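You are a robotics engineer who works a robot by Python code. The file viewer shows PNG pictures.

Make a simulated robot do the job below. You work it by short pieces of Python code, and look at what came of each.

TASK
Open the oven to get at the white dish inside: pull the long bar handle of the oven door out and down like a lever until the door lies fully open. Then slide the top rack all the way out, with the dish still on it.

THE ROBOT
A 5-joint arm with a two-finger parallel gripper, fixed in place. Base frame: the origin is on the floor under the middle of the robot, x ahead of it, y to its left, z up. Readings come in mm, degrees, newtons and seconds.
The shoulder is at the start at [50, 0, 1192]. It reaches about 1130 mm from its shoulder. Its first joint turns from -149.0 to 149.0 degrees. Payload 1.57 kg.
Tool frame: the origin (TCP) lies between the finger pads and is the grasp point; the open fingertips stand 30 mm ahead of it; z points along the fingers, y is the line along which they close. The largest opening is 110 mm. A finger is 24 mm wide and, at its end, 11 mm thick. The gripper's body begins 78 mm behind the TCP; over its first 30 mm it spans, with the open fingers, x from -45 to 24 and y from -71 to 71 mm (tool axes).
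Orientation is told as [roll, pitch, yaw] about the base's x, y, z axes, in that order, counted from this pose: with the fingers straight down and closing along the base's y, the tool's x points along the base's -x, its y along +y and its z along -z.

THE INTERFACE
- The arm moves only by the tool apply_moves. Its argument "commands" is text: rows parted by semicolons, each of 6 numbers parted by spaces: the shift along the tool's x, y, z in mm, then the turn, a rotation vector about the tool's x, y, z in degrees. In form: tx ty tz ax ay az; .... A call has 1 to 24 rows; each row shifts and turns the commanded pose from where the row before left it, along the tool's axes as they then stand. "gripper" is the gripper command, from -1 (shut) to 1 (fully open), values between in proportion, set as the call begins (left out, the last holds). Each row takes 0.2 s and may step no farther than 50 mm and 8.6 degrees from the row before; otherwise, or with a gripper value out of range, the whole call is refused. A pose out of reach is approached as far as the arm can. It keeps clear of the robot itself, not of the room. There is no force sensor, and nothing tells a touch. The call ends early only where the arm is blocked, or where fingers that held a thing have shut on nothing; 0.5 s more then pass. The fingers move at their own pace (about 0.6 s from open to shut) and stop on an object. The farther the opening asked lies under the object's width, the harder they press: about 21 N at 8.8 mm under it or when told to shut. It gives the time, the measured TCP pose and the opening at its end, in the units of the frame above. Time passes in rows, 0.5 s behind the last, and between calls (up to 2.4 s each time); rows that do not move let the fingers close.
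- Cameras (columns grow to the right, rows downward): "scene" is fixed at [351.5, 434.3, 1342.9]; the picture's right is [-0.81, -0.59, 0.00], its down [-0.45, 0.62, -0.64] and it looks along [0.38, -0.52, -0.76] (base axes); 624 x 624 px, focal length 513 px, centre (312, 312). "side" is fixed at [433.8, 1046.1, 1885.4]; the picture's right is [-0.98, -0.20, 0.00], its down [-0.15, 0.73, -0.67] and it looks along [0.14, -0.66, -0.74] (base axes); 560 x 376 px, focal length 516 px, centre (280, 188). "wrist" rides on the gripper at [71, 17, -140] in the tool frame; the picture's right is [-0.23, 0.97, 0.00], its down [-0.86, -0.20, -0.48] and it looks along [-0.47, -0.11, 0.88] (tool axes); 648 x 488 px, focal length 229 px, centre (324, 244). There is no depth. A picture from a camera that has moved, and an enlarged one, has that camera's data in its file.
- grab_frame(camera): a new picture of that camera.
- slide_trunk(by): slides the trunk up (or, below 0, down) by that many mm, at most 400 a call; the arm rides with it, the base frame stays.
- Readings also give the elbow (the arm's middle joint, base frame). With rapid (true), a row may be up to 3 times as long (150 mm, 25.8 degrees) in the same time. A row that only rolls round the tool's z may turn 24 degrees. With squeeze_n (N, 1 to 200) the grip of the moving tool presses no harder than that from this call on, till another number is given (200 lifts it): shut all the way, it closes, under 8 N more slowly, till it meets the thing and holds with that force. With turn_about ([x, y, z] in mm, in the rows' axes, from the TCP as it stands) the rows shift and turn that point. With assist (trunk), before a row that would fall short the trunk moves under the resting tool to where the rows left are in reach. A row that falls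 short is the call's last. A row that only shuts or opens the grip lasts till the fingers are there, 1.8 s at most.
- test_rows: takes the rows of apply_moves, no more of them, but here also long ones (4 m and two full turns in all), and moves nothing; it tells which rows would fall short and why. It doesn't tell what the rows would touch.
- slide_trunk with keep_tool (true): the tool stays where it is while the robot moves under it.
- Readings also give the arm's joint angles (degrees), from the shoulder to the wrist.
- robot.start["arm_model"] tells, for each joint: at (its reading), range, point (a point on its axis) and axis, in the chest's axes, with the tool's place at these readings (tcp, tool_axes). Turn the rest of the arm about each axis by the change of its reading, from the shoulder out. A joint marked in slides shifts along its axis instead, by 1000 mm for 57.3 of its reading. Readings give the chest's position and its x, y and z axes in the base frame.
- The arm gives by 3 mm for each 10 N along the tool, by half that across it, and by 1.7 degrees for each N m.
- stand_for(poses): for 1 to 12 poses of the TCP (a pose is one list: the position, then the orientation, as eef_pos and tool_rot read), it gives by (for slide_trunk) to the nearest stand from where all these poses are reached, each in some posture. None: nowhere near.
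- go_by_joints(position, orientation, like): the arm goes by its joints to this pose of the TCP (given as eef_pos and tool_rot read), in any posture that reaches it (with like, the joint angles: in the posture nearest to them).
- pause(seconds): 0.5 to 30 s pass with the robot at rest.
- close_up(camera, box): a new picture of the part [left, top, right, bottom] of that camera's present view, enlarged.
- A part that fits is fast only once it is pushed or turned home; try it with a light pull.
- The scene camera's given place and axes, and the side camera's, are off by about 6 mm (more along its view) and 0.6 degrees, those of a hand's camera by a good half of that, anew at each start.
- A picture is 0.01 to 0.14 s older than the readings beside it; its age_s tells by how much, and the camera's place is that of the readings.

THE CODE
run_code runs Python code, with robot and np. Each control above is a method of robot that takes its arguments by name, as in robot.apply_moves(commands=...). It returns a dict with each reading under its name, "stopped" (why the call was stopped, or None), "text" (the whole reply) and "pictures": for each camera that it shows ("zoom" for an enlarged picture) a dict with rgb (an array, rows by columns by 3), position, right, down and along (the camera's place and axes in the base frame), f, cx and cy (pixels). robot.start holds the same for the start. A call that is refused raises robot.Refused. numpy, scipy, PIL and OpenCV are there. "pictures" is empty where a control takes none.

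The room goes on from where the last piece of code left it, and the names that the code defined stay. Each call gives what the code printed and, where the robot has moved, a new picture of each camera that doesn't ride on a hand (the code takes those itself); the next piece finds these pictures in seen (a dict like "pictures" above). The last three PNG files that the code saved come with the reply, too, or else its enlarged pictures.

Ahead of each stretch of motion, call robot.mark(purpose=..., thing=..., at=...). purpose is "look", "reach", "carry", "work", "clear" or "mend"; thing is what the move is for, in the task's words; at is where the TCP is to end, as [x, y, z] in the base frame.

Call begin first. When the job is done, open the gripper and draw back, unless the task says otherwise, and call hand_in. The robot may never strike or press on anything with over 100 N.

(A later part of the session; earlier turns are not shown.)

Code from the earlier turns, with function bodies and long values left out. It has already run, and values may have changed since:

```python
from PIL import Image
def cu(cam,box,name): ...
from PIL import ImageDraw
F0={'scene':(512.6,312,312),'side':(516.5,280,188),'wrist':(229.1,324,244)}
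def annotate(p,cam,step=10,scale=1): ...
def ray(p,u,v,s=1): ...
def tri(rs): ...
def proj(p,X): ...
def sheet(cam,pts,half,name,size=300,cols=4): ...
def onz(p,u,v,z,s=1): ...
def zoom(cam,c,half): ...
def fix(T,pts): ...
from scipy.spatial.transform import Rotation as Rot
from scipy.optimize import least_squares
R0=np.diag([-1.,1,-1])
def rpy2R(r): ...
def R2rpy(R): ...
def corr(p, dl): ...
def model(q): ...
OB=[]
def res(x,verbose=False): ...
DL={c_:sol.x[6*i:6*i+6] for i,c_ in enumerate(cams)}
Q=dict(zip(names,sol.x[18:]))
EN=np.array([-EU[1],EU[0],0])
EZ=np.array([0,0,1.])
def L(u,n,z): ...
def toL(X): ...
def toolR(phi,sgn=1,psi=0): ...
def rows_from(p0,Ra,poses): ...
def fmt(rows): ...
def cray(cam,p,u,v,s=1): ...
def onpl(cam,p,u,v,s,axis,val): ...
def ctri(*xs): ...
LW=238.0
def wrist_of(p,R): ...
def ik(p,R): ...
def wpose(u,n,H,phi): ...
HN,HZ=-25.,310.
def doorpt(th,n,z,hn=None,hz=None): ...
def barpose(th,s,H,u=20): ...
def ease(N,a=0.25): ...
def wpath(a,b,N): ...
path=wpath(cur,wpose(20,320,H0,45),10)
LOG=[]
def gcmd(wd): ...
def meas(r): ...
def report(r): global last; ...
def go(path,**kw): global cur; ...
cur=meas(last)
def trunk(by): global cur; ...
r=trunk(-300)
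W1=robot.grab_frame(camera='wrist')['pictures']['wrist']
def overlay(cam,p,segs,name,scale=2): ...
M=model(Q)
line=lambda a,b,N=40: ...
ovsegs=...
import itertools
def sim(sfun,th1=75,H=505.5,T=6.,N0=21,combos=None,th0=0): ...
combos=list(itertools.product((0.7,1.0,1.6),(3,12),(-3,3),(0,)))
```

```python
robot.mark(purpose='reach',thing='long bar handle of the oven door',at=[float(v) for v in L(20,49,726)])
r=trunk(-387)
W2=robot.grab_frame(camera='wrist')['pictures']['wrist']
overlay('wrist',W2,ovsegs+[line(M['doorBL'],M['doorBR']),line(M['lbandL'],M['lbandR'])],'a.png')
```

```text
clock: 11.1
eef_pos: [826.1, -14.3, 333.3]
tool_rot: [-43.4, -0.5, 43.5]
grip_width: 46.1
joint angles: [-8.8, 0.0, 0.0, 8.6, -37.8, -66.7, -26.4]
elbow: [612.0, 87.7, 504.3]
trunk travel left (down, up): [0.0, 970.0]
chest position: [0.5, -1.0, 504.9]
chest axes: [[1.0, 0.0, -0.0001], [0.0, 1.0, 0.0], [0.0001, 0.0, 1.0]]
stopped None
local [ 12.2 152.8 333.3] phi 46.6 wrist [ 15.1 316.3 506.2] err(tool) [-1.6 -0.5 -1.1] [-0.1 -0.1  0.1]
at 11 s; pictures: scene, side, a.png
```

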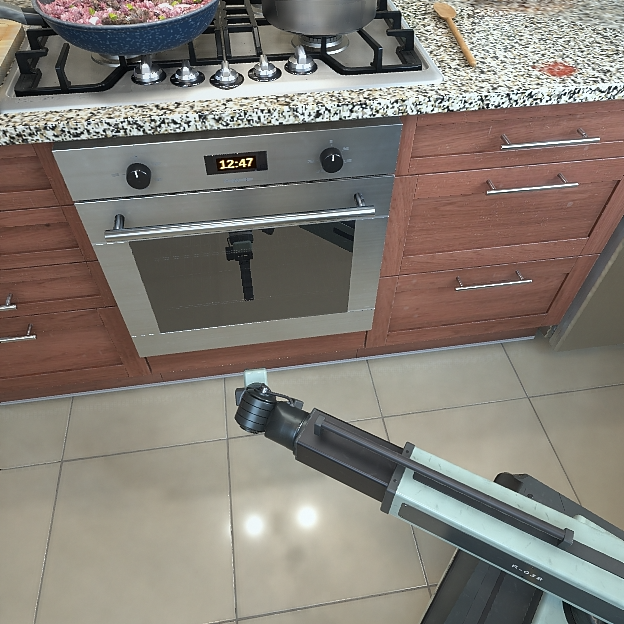

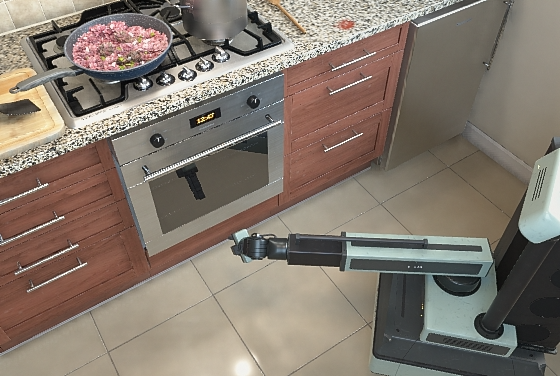

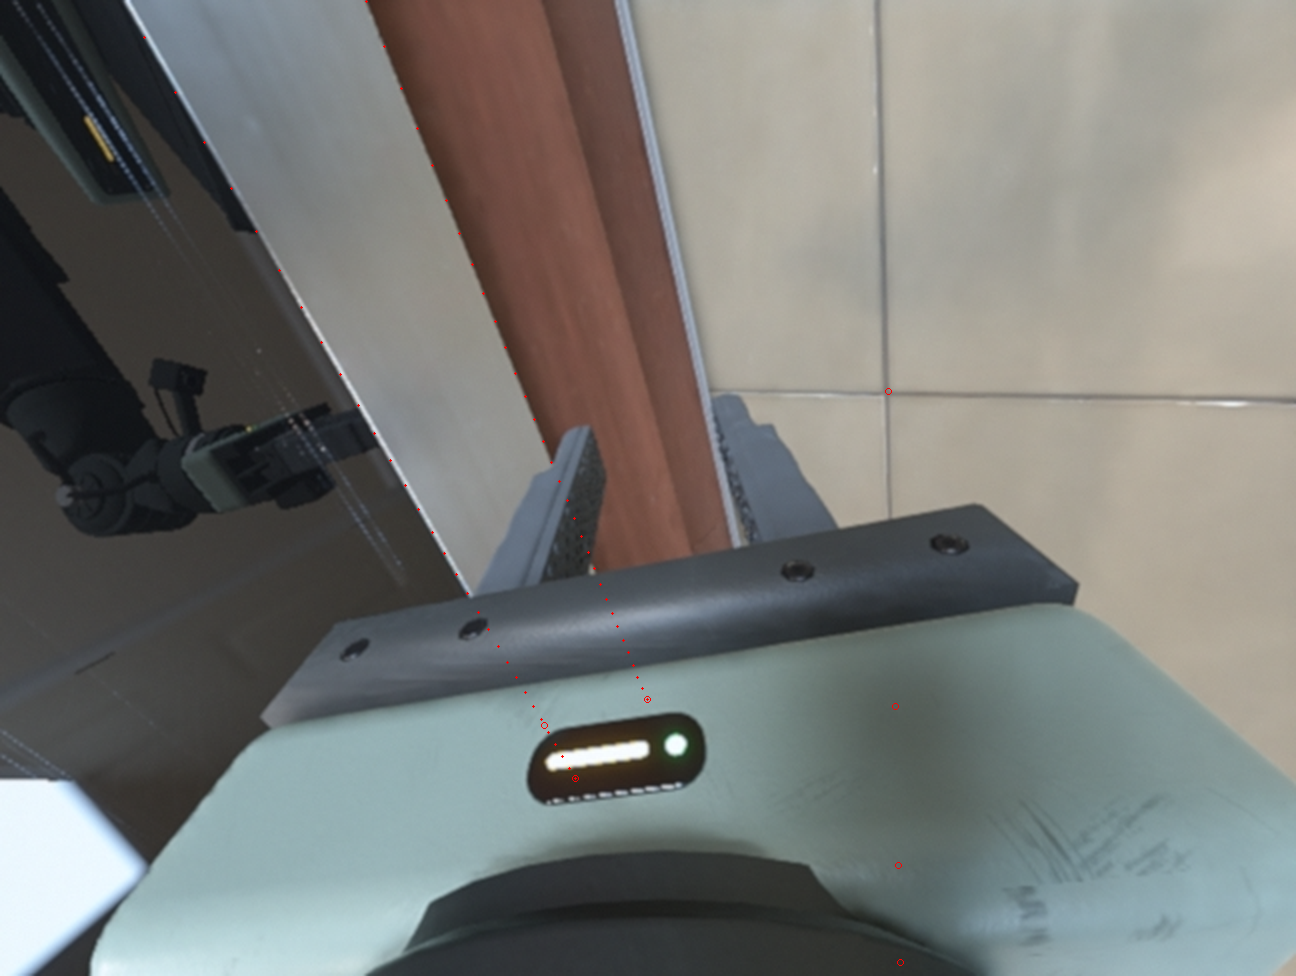

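```python
H=505.0
def fk(j,H):
    az=-np.radians(j[0]);r=519.7+j[3]/0.0573
    R=Rot.from_euler('z',az).as_matrix()@Rot.from_euler('x',j[4],degrees=True).as_matrix()@Rot.from_euler('y',-(j[5]+90),degrees=True).as_matrix()@R0@Rot.from_euler('z',j[6],degrees=True).as_matrix()
    return np.array([50+r*np.cos(az),r*np.sin(az),H])+LW*R[:,2],R
f_=fk(last['joint angles'],H);print(f_[0],R2rpy(f_[1]))
R_=rpy2R([-43.47,-0.47,43.5]);p_=np.array([825.5,-14.8,H+LW*R_[2,2]]);cur=(p_,R_);print(p_)
U=20.
pre=barpose(0,50,H,U);print(pre[2])
N=16;path=[]
ph0=46.5;dR=Rot.from_matrix(toolR(ph0).T@cur[1]).as_rotvec();w0=toL(wrist_of(*cur));nend=toL(wrist_of(*pre[:2]))[1]
ntip=nend-268*np.cos(np.radians(pre[2]))
for s_ in ease(N,0.2):
    ph=ph0+(pre[2]-ph0)*s_;k=np.clip((ph0-ph)/ph0,0,1);k=k*k*(3-2*k)
    n=w0[1]+(ntip+268-w0[1])*k if ph>0 else ntip+268*np.cos(np.radians(ph))
    R=toolR(ph)@Rot.from_rotvec(dR*(1-k)).as_matrix()
    path.append((L(w0[0]+(U-w0[0])*k,n,H)+LW*R[:,2],R))
rows=rows_from(*cur,path);print(np.linalg.norm(rows[:,:3],axis=1).max(),np.linalg.norm(rows[:,3:],axis=1).max())
ext=[barpose(0,s,H,U)[:2] for s in (30,18,9)]+[barpose(t,np.interp(t,[0,18],[9,2]),H,U)[:2] for t in (5,10,15,20,25)]
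print(ik(*ext[2]))
print(robot.test_rows(commands=fmt(rows_from(*cur,path+ext)))['text'])
p3=[wpose(U,n,H,45) for n in (400,500)]+[barpose(t,16,H,U)[:2] for t in (77,73,70,65,60,55,50,45,40,35,30,25)]
print(robot.test_rows(commands=fmt(rows_from(*cur,p3)))['text'])
```

```text
[825.4 -15.5 332.3] [-43.5  -0.4  43.4]
[825.5 -14.8 332.3]
-50.00949990807684
29.2666026820213 7.065496385479586
[   0.3   14.7 -160.5  -71.4   42.1  505. ]
every row is in reach
every row is in reach
at 11 s; pictures: scene, side
```

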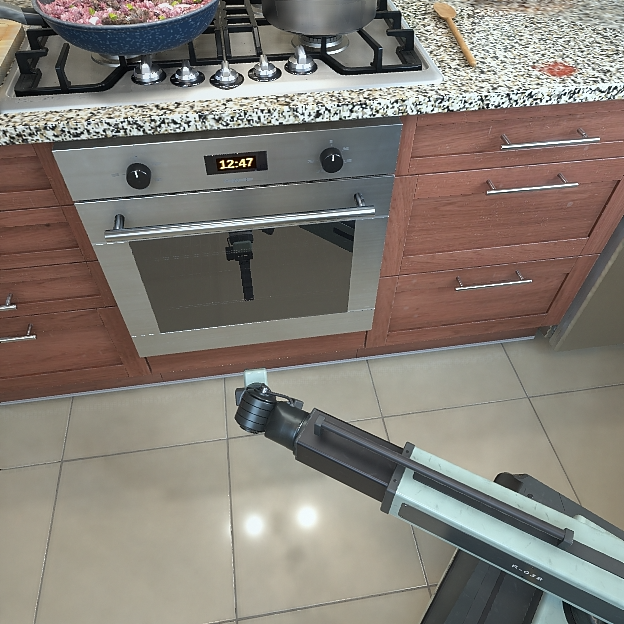

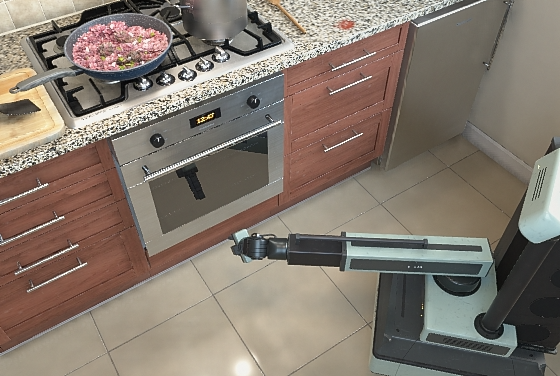

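```python
robot.mark(purpose='reach',thing='long bar handle of the oven door',at=[float(v) for v in barpose(0,9,H,U)[0]])
r=go(path,gripper=gcmd(42))
W3=robot.grab_frame(camera='wrist')['pictures']['wrist']
def baredges(cam,p,n,z,rb=11):
    c=toL(corr(p,DL[cam])['position']);v=np.array([n-c[1],z-c[2]]);v/=np.linalg.norm(v);t=np.array([-v[1],v[0]])*rb
    return [line(L(-248,n+k*t[0],z+k*t[1]),L(248,n+k*t[0],z+k*t[1])) for k in (-1,1)]
overlay('wrist',W3,baredges('wrist',W3,Q['bn'],Q['bz'])+[line(M['doorTL'],M['doorTR'])],'a.png')
zs=zoom('side',(215,160),50);Image.fromarray(zs['rgb']).resize((1120,752),Image.LANCZOS).save('b.png')
```

```text
clock: 14.8
eef_pos: [881.0, -60.9, 687.3]
tool_rot: [-140.1, -0.2, 45.1]
grip_width: 41.7
joint angles: [-3.8, 0.0, 0.0, 11.7, -147.7, -65.0, 34.1]
elbow: [673.9, 43.7, 506.6]
joints allow a turn about the tool's z of: [130.0, -200.0]
trunk travel left (down, up): [0.0, 970.0]
chest position: [0.5, -1.0, 505.0]
chest axes: [[1.0, 0.0, -0.0001], [0.0, 1.0, 0.0], [0.0001, 0.0, 1.0]]
stopped None
local [ 18.   81.1 687.3] phi -50.1 wrist [ 18.5 233.7 504.7] err(tool) [2.  0.3 0.2] [0.1 0.1 0.2]
at 15 s; pictures: scene, side, a.png, b.png
```

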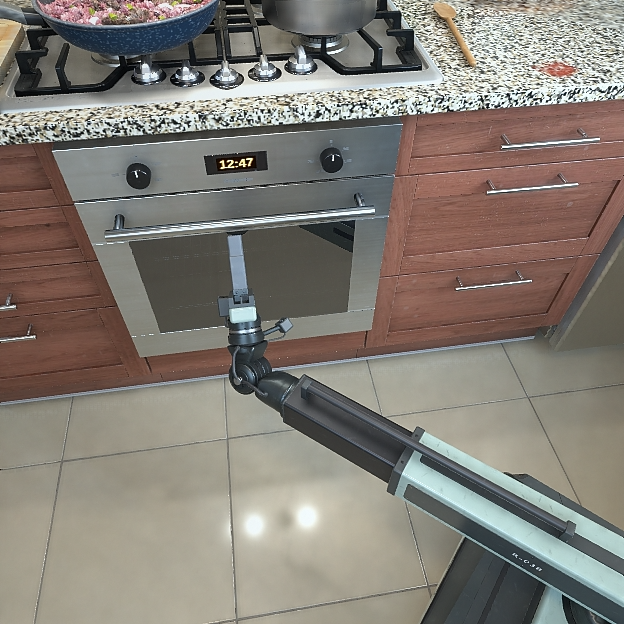

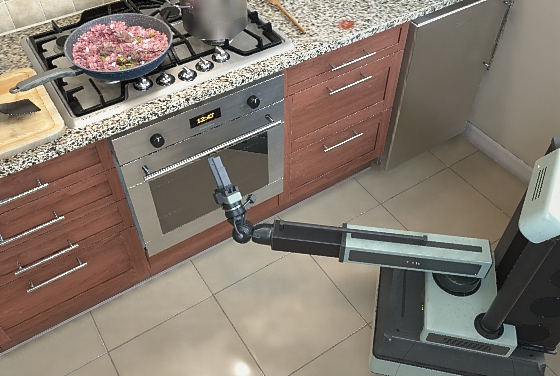

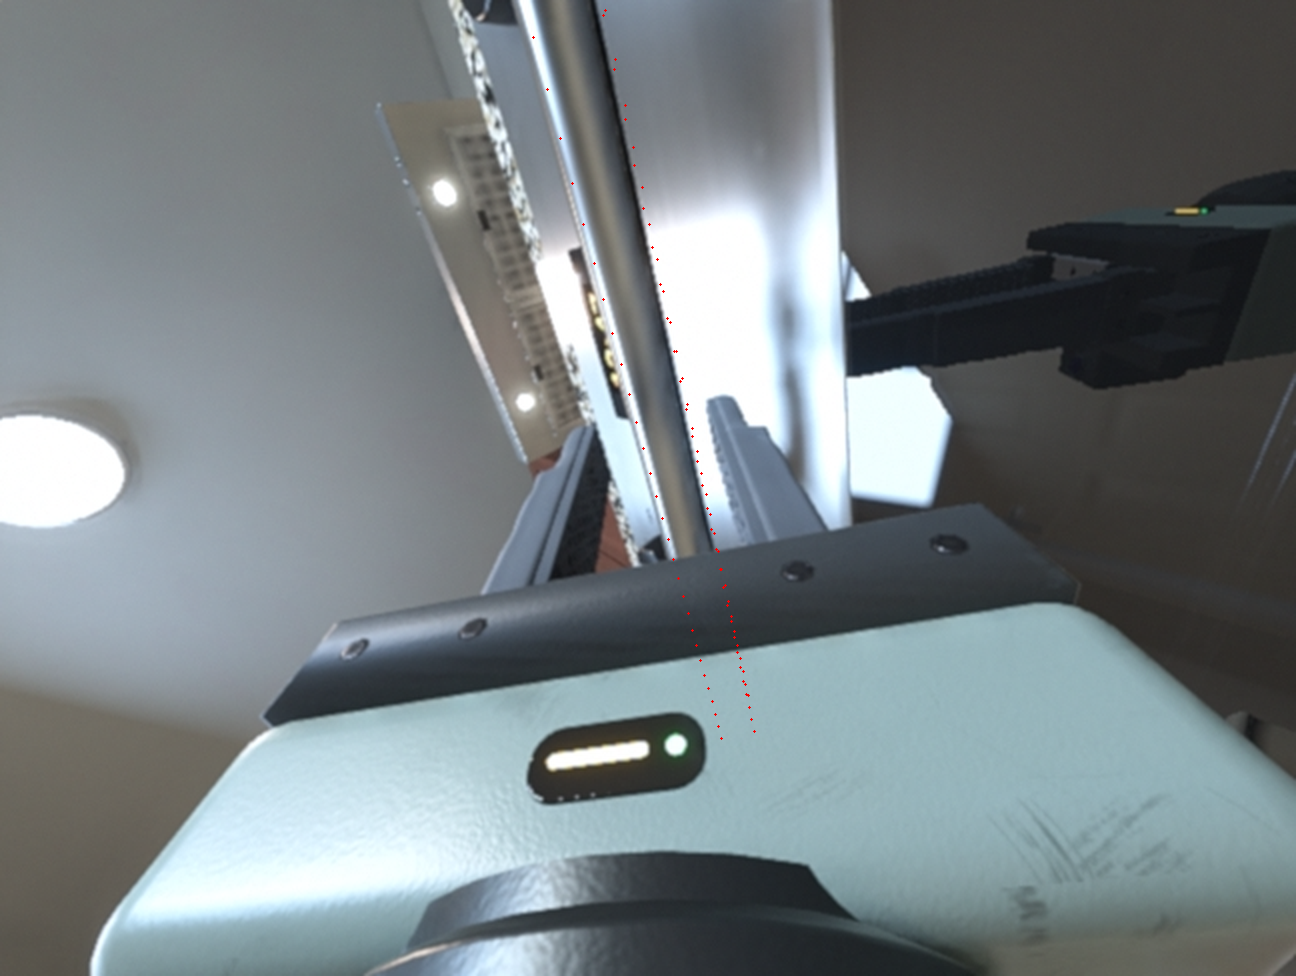

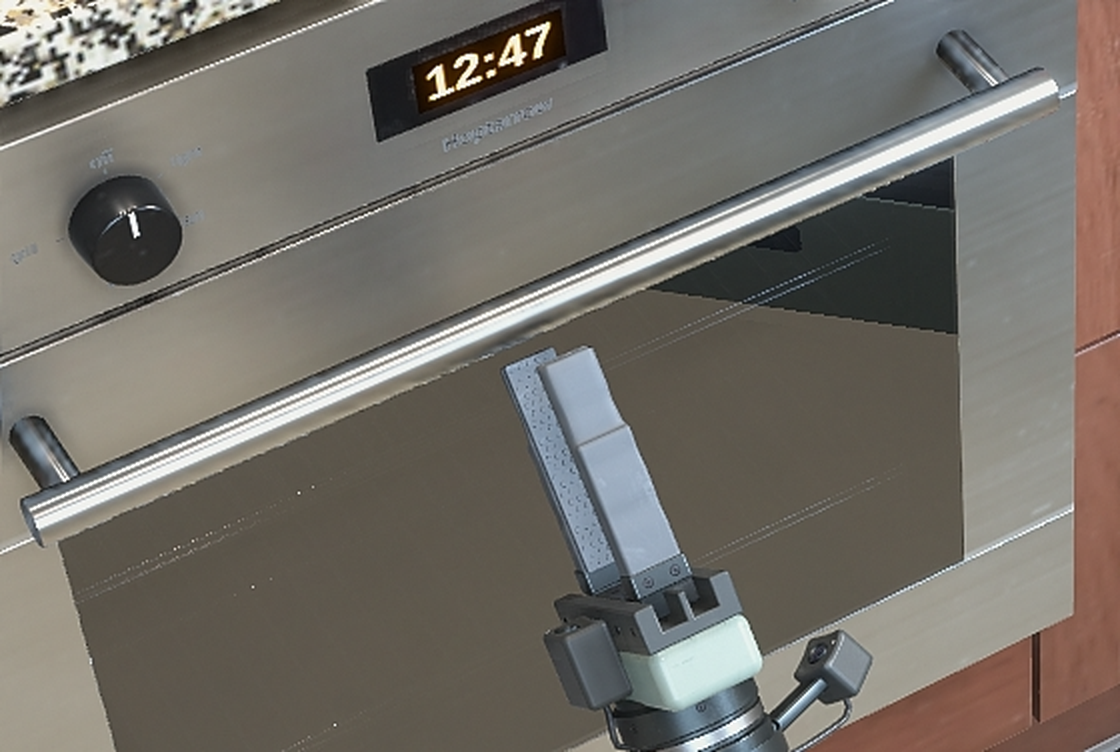

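```python
Q['bn'],Q['bz']=50.3,726.6
path=[barpose(0,s,H,U)[:2] for s in (42,30,19,12.5,10)]
robot.mark(purpose='reach',thing='long bar handle of the oven door',at=[float(v) for v in path[-1][0]])
r=go(path)
r=go([cur],gripper=-1,squeeze_n=15)
W4=robot.grab_frame(camera='wrist')['pictures']['wrist']
overlay('wrist',W4,baredges('wrist',W4,Q['bn'],Q['bz'],10.5),'a.png')
zs=zoom('side',(215,150),34);Image.fromarray(zs['rgb']).resize((1120,752),Image.LANCZOS).save('b.png')
```

```text
clock: 16.3
eef_pos: [900.6, -79.5, 718.4]
tool_rot: [-153.3, 0.1, 45.2]
grip_width: 41.7
joint angles: [0.3, 0.0, 0.0, 14.6, -160.7, -71.3, 42.2]
elbow: [722.7, -5.8, 506.2]
joints allow a turn about the tool's z of: [130.0, -210.0]
trunk travel left (down, up): [0.0, 970.0]
chest position: [0.6, -1.0, 504.5]
chest axes: [[1.0, 0.0, -0.0002], [0.0, 1.0, 0.0], [0.0002, 0.0, 1.0]]
stopped None
local [ 18.7  54.1 718.4] phi -63.3 wrist [ 18.  161.  505.8] err(tool) [1.3 0.3 1. ] [-0.  -0.2  0.1]
clock: 18.0
eef_pos: [901.4, -78.3, 716.8]
tool_rot: [-153.1, 0.0, 45.0]
grip_width: 21.7
joint angles: [0.2, 0.0, 0.0, 14.6, -160.3, -71.3, 42.0]
elbow: [724.5, -3.9, 507.5]
joints allow a turn about the tool's z of: [130.0, -210.0]
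trunk travel left (down, up): [0.0, 970.0]
chest position: [0.7, -1.1, 504.5]
chest axes: [[1.0, 0.0, -0.0005], [0.0, 1.0, 0.0002], [0.0005, -0.0002, 1.0]]
stopped None
local [ 20.1  54.3 716.8] phi -63.1 wrist [ 20.2 162.  504.6] err(tool) [-0.1  0.8 -0.6] [-0.2  0.  -0. ]
at 18 s; pictures: scene, side, a.png, b.png
```

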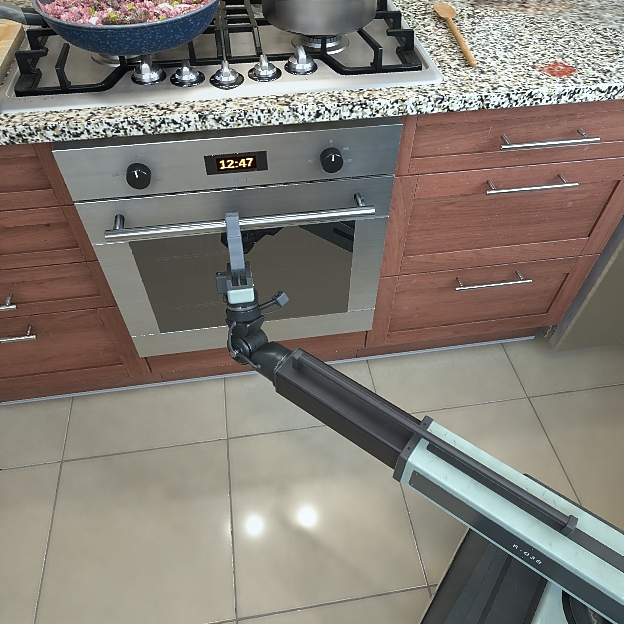

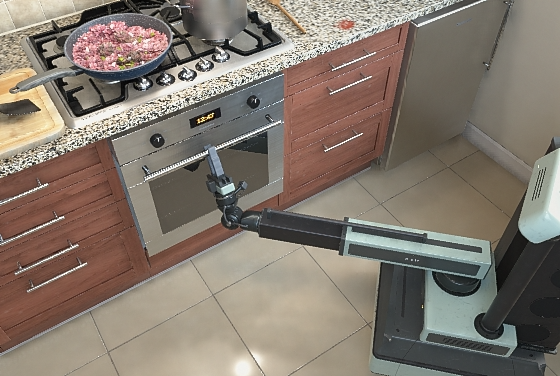

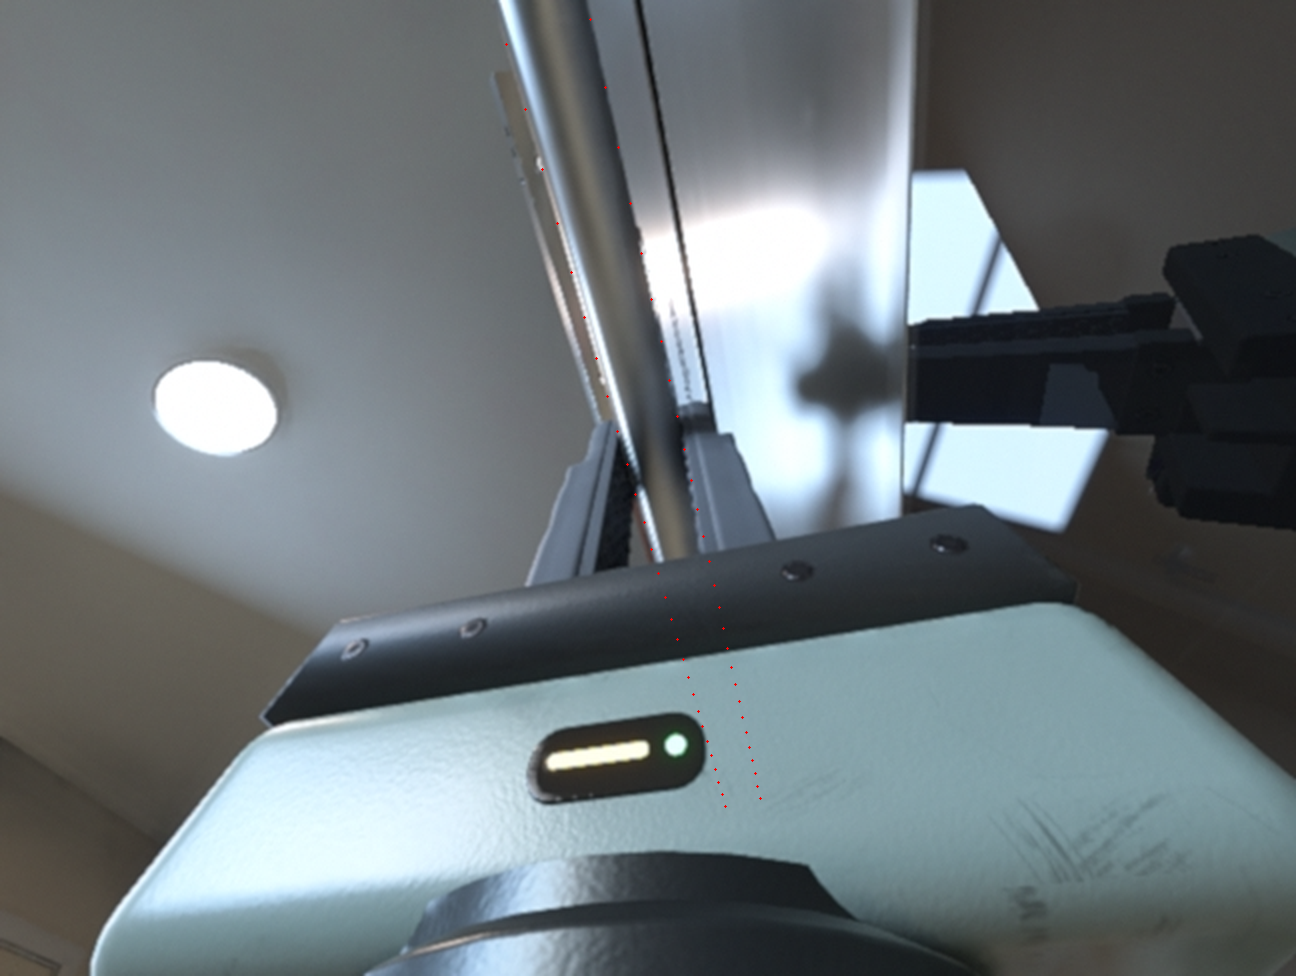

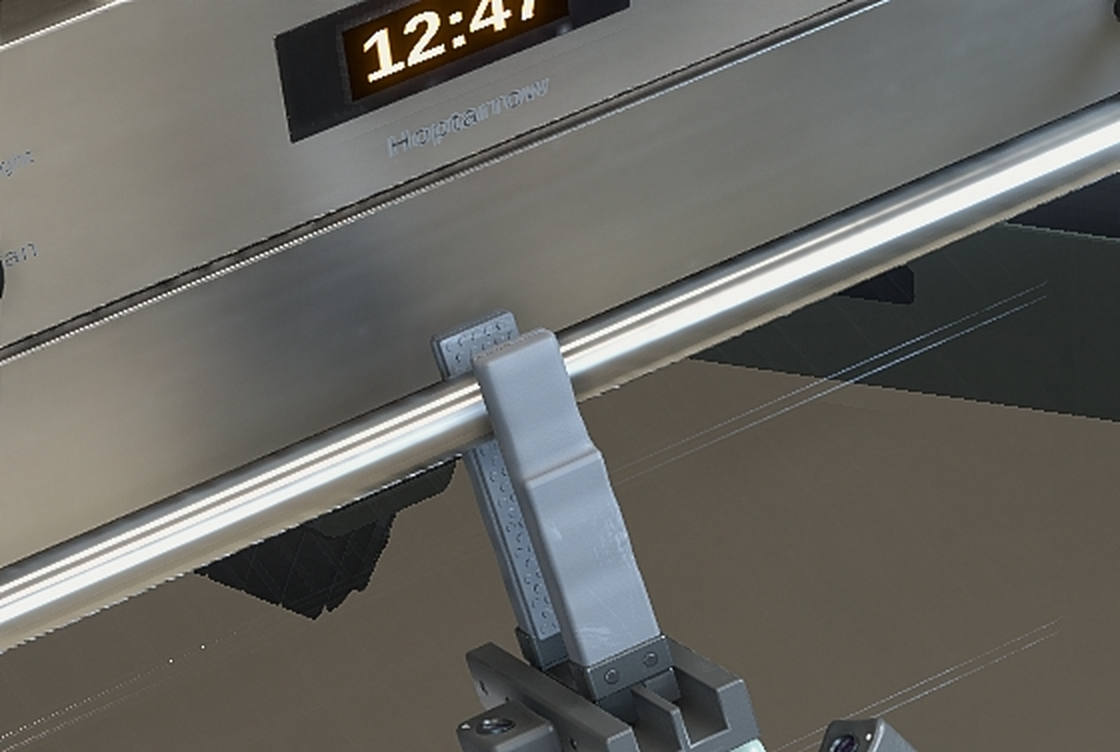

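```python
path=[barpose(14*k,10-5*k,H,U)[:2] for k in ease(9)]
robot.mark(purpose='work',thing='long bar handle of the oven door',at=[float(v) for v in barpose(75,16,H,U)[0]])
r=go(path)
def pics(name,cam,c,half,s):
    p=zoom(cam,c,half);im=Image.fromarray(p['rgb']);im.resize((int(im.width*s),int(im.height*s)),Image.LANCZOS).save(name);return p
A1=pics('a.png','scene',(120,280),90,2)
B1=pics('b.png','scene',(360,265),90,2)
C1=pics('c.png','side',(160,212),58,2)
```

```text
clock: 20.1
eef_pos: [833.9, -12.0, 691.9]
tool_rot: [-141.8, -0.3, 44.6]
grip_width: 21.7
joint angles: [-7.8, 0.0, 0.0, 9.5, -147.7, -68.4, 30.7]
elbow: [632.9, 82.0, 506.4]
joints allow a turn about the tool's z of: [140.0, -200.0]
trunk travel left (down, up): [0.0, 970.0]
chest position: [0.4, -1.2, 504.5]
chest axes: [[1.0, 0.0, 0.0001], [0.0, 1.0, 0.0004], [-0.0001, -0.0004, 1.0]]
stopped None
local [ 19.3 148.9 691.9] phi -51.8 wrist [ 21.5 296.1 504.9] err(tool) [0.7 2.5 1.7] [-0.   0.5 -0.2]
at 20 s; pictures: scene, side, a.png, b.png, c.png
```

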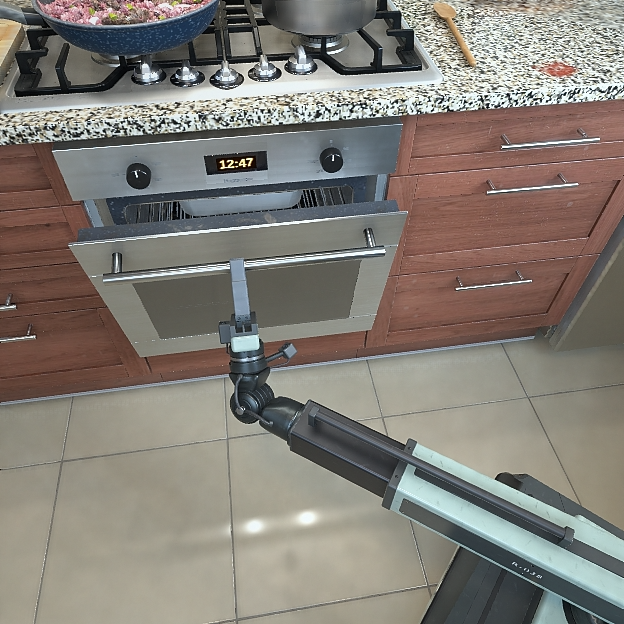

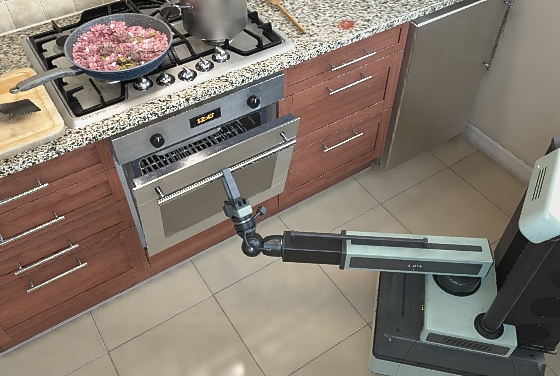

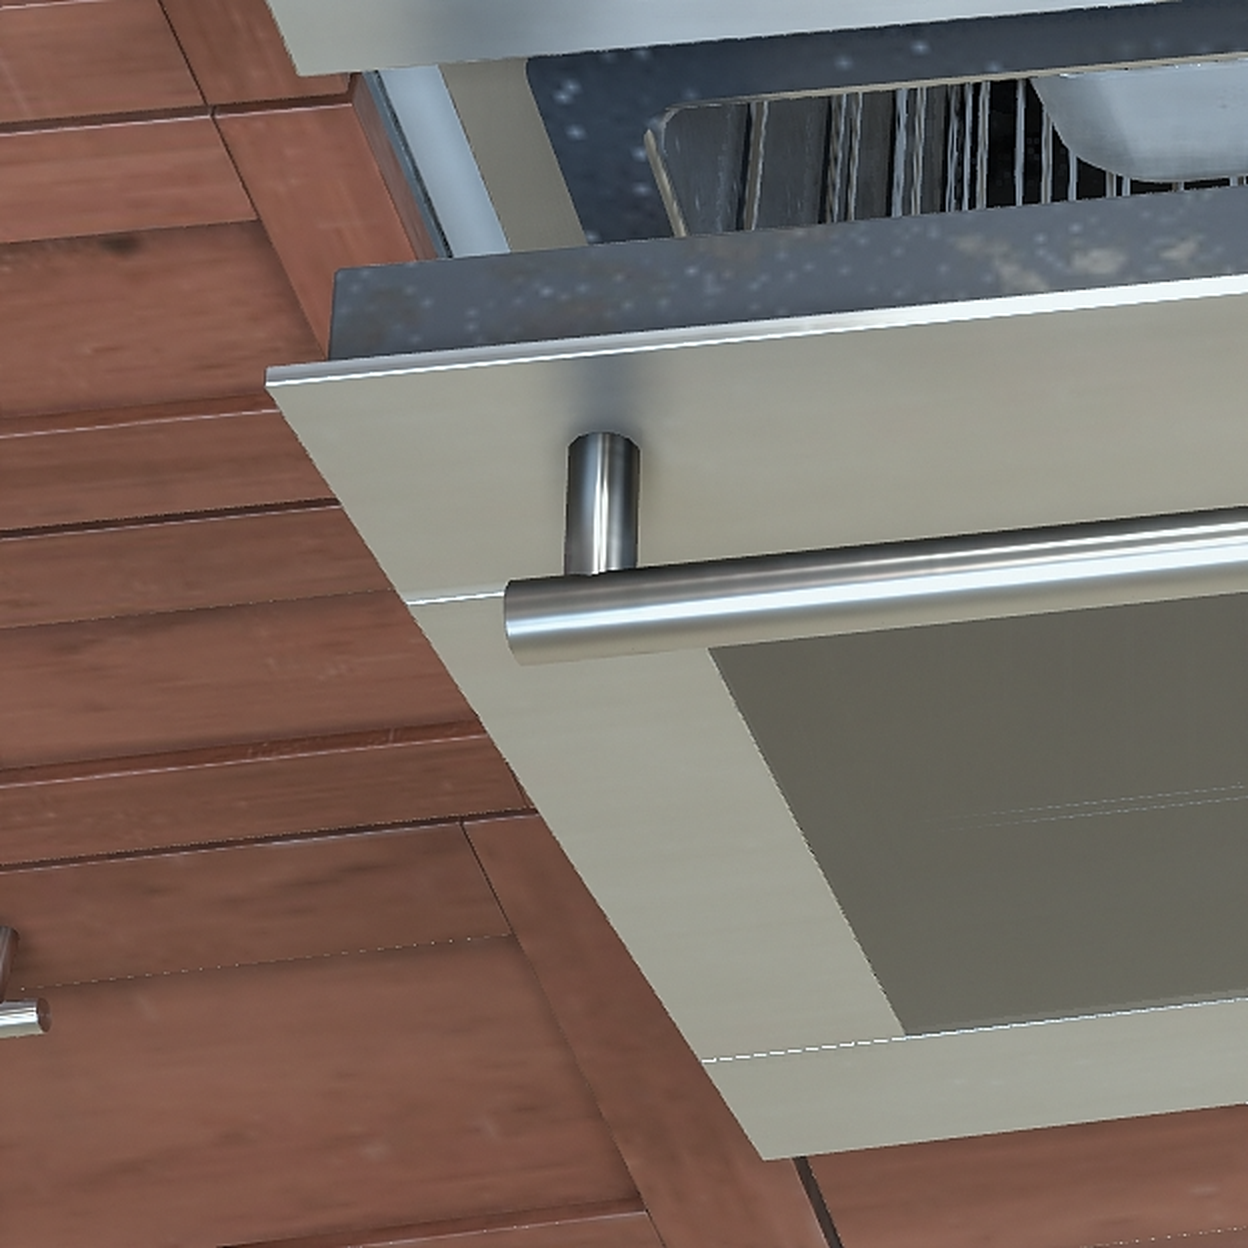

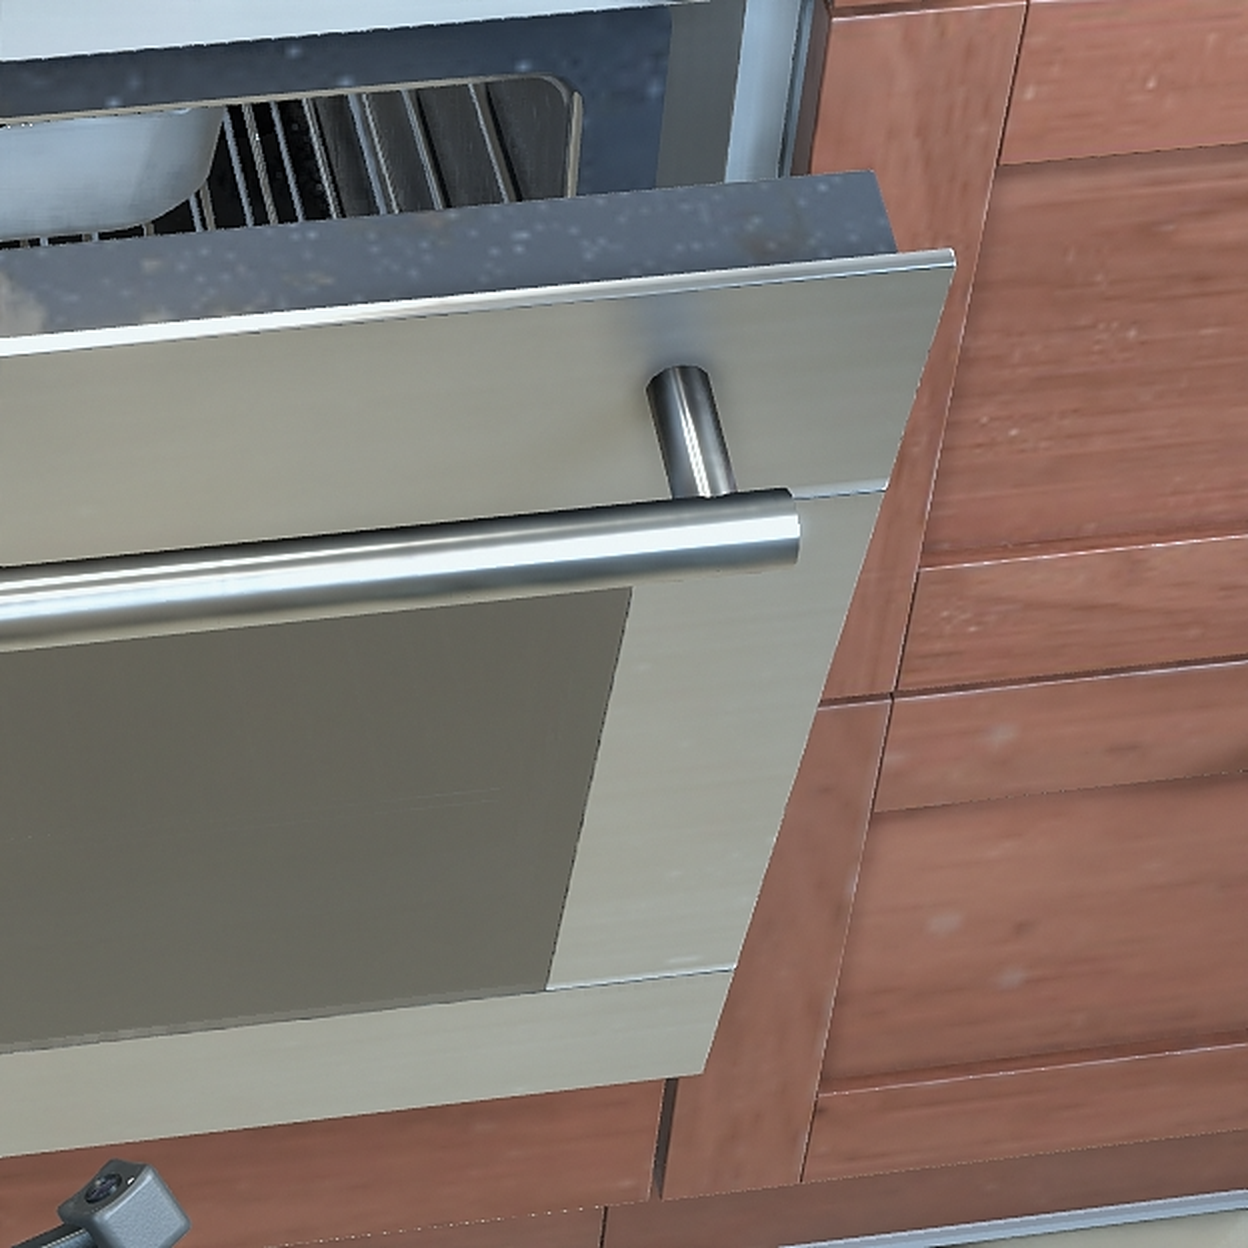

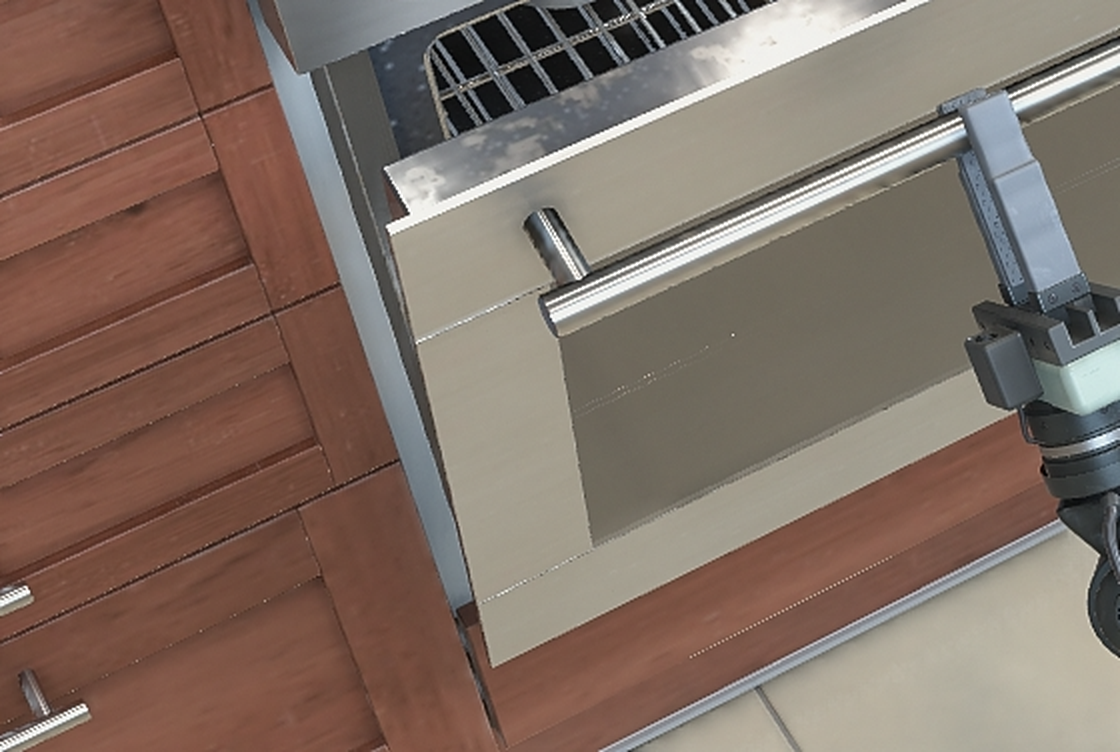

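```python
ML={k:toL(v) for k,v in model(Q).items() if not isinstance(k,tuple)}
# residuals of the shut door, to take out fixed offsets
OFF={}
for k,cam,p,uv,sg in OB:
    if k in ML: OFF[(k,cam)]=(proj(corr(p,DL[cam]),L(*ML[k]))-uv)*F0[cam][0]/p['f']
DO=[[('scene',A1,{'doorTL':(266,386),'bandL':(409,604),'barL':(513,623),'lbandL':(701,1062),'winBL':(906,1038),'doorBL':(764,1160)}),
     ('scene',B1,{'doorTR':(956,263),'bandR':(887,489),'barR':(794,526),'lbandR':(735,968),'winBR':(547,990),'doorBR':(703,1074)}),
     ('side',C1,{'doorTL':(390,232),'bandL':(417,343),'barL':(550,317),'lbandL':(478,603),'winBL':(594,546),'doorBL':(492,668)})]]
def dres(x,vb=False):
    r=[]
    for i,st in enumerate(DO):
        for cam,p,dd in st:
            for k,uv in dd.items():
                u,n,z=ML[k];X=L(u,*doorpt(x[2+i],n,z,x[0],x[1]))
                e_=(proj(corr(p,DL[cam]),X)-np.array(uv)/2)*F0[cam][0]/p['f']-OFF.get((k,cam),0)
                if vb and np.linalg.norm(e_)>.4: print(i,k,cam,e_)
                r+=list(e_/(0.5 if k[:3]=='bar' else 0.2))
    return np.array(r)
def fitdoor(th):
    s_=least_squares(dres,np.r_[HN,HZ,th]);dres(s_.x,True);print(np.round(s_.x,2).tolist(),np.sqrt(np.diag(np.linalg.inv(s_.jac.T@s_.jac))),s_.cost);return s_.x
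x=fitdoor([14])
bar=L(U,*doorpt(x[-1],Q['bn'],Q['bz'],x[0],x[1]));pm,Rm=meas(last)
print('bar',toL(bar),'in tool',Rm.T@(bar-pm),'in cmd',cur[1].T@(bar-cur[0]))
c_,r_=ctri(('scene',A1,337,270,2),('side',C1,384,167,2));print('inner corner',c_[0],doorpt(-x[-1],c_[1],c_[2],x[0],x[1]),r_)
c_=onpl('scene',A1,266,368,2,'u',296);print('plate back',doorpt(-x[-1],c_[1],c_[2],x[0],x[1]))
```

```text
0 barL scene [-0.4  0.2]
0 barR scene [ 0.4 -0.6]
[-4.19, 294.59, 12.2] [1.8 1.5 0. ] 8.738541482371161
bar [ 20.  140.4 705.3] in tool [-0.8 -1.6 15.9] in cmd [-0.   0.9 17.6]
inner corner 283.0882068811778 [-37.1 761.1] [0.0, 0.0]
plate back [ -4.6 766.3]
at 20 s; pictures: none, as the robot has not moved
```

```python
HN,HZ=-4.2,294.6
def barpose(th,s,H,u=20,y=0):
    # bar centre at (y,s) in the tool; +y is the lower pad's side
    n,z=doorpt(th,Q['bn'],Q['bz']);dd=np.hypot(LW+s,y)
    phi=np.degrees(np.arcsin((H-z)/dd)-np.arctan2(y,LW+s));R=toolR(phi)
    return L(u,n,z)-s*R[:,2]-y*R[:,1],R,phi
print('cmd joints',ik(*cur),'meas',last['joint angles']);f_=fk(last['joint angles'],H);print('fk err',cur[1].T@(f_[0]-cur[0]))
for r_ in LOG[-4:]:
    f_=fk(r_['joint angles'],H);m_=meas(r_);print(m_[1].T@(m_[0]-f_[0]))
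def sim(sfun,yfun,th0,th1,T=3.,N0=21,combos=None):
    C=np.array(combos,float);mu,F,dy=C.T;K=len(C)
    a_=(Q['bn']-HN)/1e3;b_=(Q['bz']-HZ)/1e3;hn=HN/1e3;hz=HZ/1e3
    dt=2.5e-4;th=np.full(K,np.radians(th0));om=np.zeros(K);ey=(yfun(th0)+dy)*-1e-3;ez=np.zeros(K)+1e-3;vy=np.zeros(K);vz=np.zeros(K)
    kc=2e4;rb=.011;h=np.full(K,rb-N0/kc);vh=np.zeros(K);f1=np.zeros(K);f2=np.zeros(K);out=[];prev=None
    n=int(T/dt)
    for i in range(n+1):
        tc=th0+(th1-th0)*i/n;s=sfun(tc);yb=yfun(tc);c=doorpt(tc,Q['bn'],Q['bz']);ph=np.arcsin((H-c[1])/(LW+s))
        Z=np.array([-np.cos(ph),-np.sin(ph)]);Y=np.array([-np.sin(ph),np.cos(ph)])
        tcp=(c-s*Z+yb*Y)/1e3
        rx=a_*np.cos(th)+b_*np.sin(th);rz=-a_*np.sin(th)+b_*np.cos(th)
        dx=hn+rx-tcp[0];dzz=hz+rz-tcp[1]
        y=dx*Y[0]+dzz*Y[1]-ey-dy*1e-3;sz=dx*Z[0]+dzz*Z[1]-ez;al=ph+th
        N1=np.maximum(0,kc*(y+rb-h));N2=np.maximum(0,kc*(-y+rb-h));ok=sz<.03;N1*=ok;N2*=ok
        if prev is not None:
            f1=np.clip(f1-kc*((sz-prev[0])-rb*(al-prev[1])),-mu*N1,mu*N1);f2=np.clip(f2-kc*((sz-prev[0])+rb*(al-prev[1])),-mu*N2,mu*N2)
        prev=(sz,al)
        Fy=N2-N1;Fz=f1+f2;Fx_=Fy*Y[0]+Fz*Z[0];Fz_=Fy*Y[1]+Fz*Z[1]
        tq=Fx_*rz-Fz_*rx+(f2-f1)*rb-0.5*om
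        om=om+dt*tq/0.4;om=np.sign(om)*np.maximum(0,abs(om)-dt*F*.43/0.4);th=th+dt*om
        vy+=dt*(-Fy-6667*ey-200*vy)/2;vz+=dt*(-Fz-3333*ez-150*vz)/2;ey=ey+dt*vy;ez=ez+dt*vz
        vh+=dt*(N1+N2-2*N0-200*vh)/.3;h=np.maximum(0,h+dt*vh)
        if i%(n//30)==0: out.append(np.c_[np.hypot(Fy,Fz),sz*1e3,np.degrees(th),2e3*h])
    o=np.array(out)
    for k,c_ in enumerate(combos): print(c_,'Fmax %.0f at %.0f'%(o[:,k,0].max(),o[o[:,k,0].argmax(),k,2]),'s',o[::5,k,1],'th %.1f'%o[-1,k,2],'open %.0f'%o[:,k,3].max())
combos=list(itertools.product((0.7,1.0,1.6),(5,14),(0,1.6)))
sim(lambda t:np.interp(t,[12.2,30],[17.6,10]),lambda t:np.interp(t,[12.2,16],[.9,2.6]),12.2,30,combos=combos)
```

```text
cmd joints [  -7.9    9.5 -147.9  -68.1   30.7  505. ] meas [-7.8, 0.0, 0.0, 9.5, -147.7, -68.4, 30.7]
fk err [2.2 1.4 1.1]
[-0.1  0.7  0.5]
[0.2 0.2 0.8]
[-1.1  0.3 -0.3]
[-1.5  1.   0.6]
(0.7, 5, 0) Fmax 16 at 25 s [16.6 16.1 14.9 13.9 12.8 11.7 10.6] th 29.7 open 20
(0.7, 5, 1.6) Fmax 25 at 26 s [16.6 15.8 14.7 13.6 12.5 11.5 10.4] th 29.7 open 20
(0.7, 14, 0) Fmax 22 at 22 s [16.6 16.3 15.3 14.3 13.2 13.5 14.9] th 28.8 open 20
(0.7, 14, 1.6) Fmax 29 at 24 s [16.6 16.1 15.  14.  13.  12.  11.2] th 29.2 open 20
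(1.0, 5, 0) Fmax 16 at 24 s [16.6 16.3 15.1 14.1 13.  11.9 10.8] th 29.6 open 20
(1.0, 5, 1.6) Fmax 25 at 26 s [16.6 15.9 14.8 13.7 12.7 11.6 10.6] th 29.7 open 20
(1.0, 14, 0) Fmax 22 at 21 s [16.6 16.5 15.4 14.4 13.4 12.4 12.6] th 29.0 open 20
(1.0, 14, 1.6) Fmax 29 at 24 s [16.6 16.2 15.1 14.1 13.1 12.1 11.1] th 29.2 open 20
(1.6, 5, 0) Fmax 17 at 23 s [16.6 16.6 15.5 14.5 13.4 12.3 11.3] th 29.6 open 20
(1.6, 5, 1.6) Fmax 25 at 26 s [16.6 16.3 15.1 14.  12.9 11.9 10.9] th 29.6 open 20
(1.6, 14, 0) Fmax 23 at 21 s [16.6 16.8 15.7 14.8 13.8 12.8 11.8] th 29.1 open 20
(1.6, 14, 1.6) Fmax 29 at 23 s [16.6 16.4 15.3 14.3 13.3 12.4 11.5] th 29.2 open 20
at 20 s; pictures: none, as the robot has not moved
```

```python
ths=12.2+17.8*ease(9)
path=[barpose(t,np.interp(t,[12.2,30],[17.6,10]),H,U,np.interp(t,[12.2,16],[.9,2.6]))[:2] for t in ths]
robot.mark(purpose='work',thing='long bar handle of the oven door',at=[float(v) for v in barpose(75,16,H,U)[0]])
r=go(path,gripper=-1,squeeze_n=21)
A2=pics('a.png','scene',(120,330),90,2)
B2=pics('b.png','scene',(370,300),90,2)
C2=pics('c.png','side',(200,225),58,2)
```

```text
clock: 22.3
eef_pos: [751.4, 68.7, 636.8]
tool_rot: [-123.9, -0.3, 44.6]
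grip_width: 21.7
joint angles: [-20.5, 0.0, 0.0, 4.7, -126.4, -70.3, 14.3]
elbow: [522.0, 172.7, 507.5]
joints allow a turn about the tool's z of: [150.0, -180.0]
trunk travel left (down, up): [0.0, 970.0]
chest position: [0.7, -1.1, 504.5]
chest axes: [[1.0, 0.0, -0.0006], [0.0, 1.0, 0.0003], [0.0006, -0.0003, 1.0]]
stopped None
local [ 18.2 264.3 636.8] phi -33.9 wrist [ 20.4 461.9 504.1] err(tool) [1.8 3.5 3. ] [-0.1  0.5 -0. ]
at 22 s; pictures: scene, side, a.png, b.png, c.png
```

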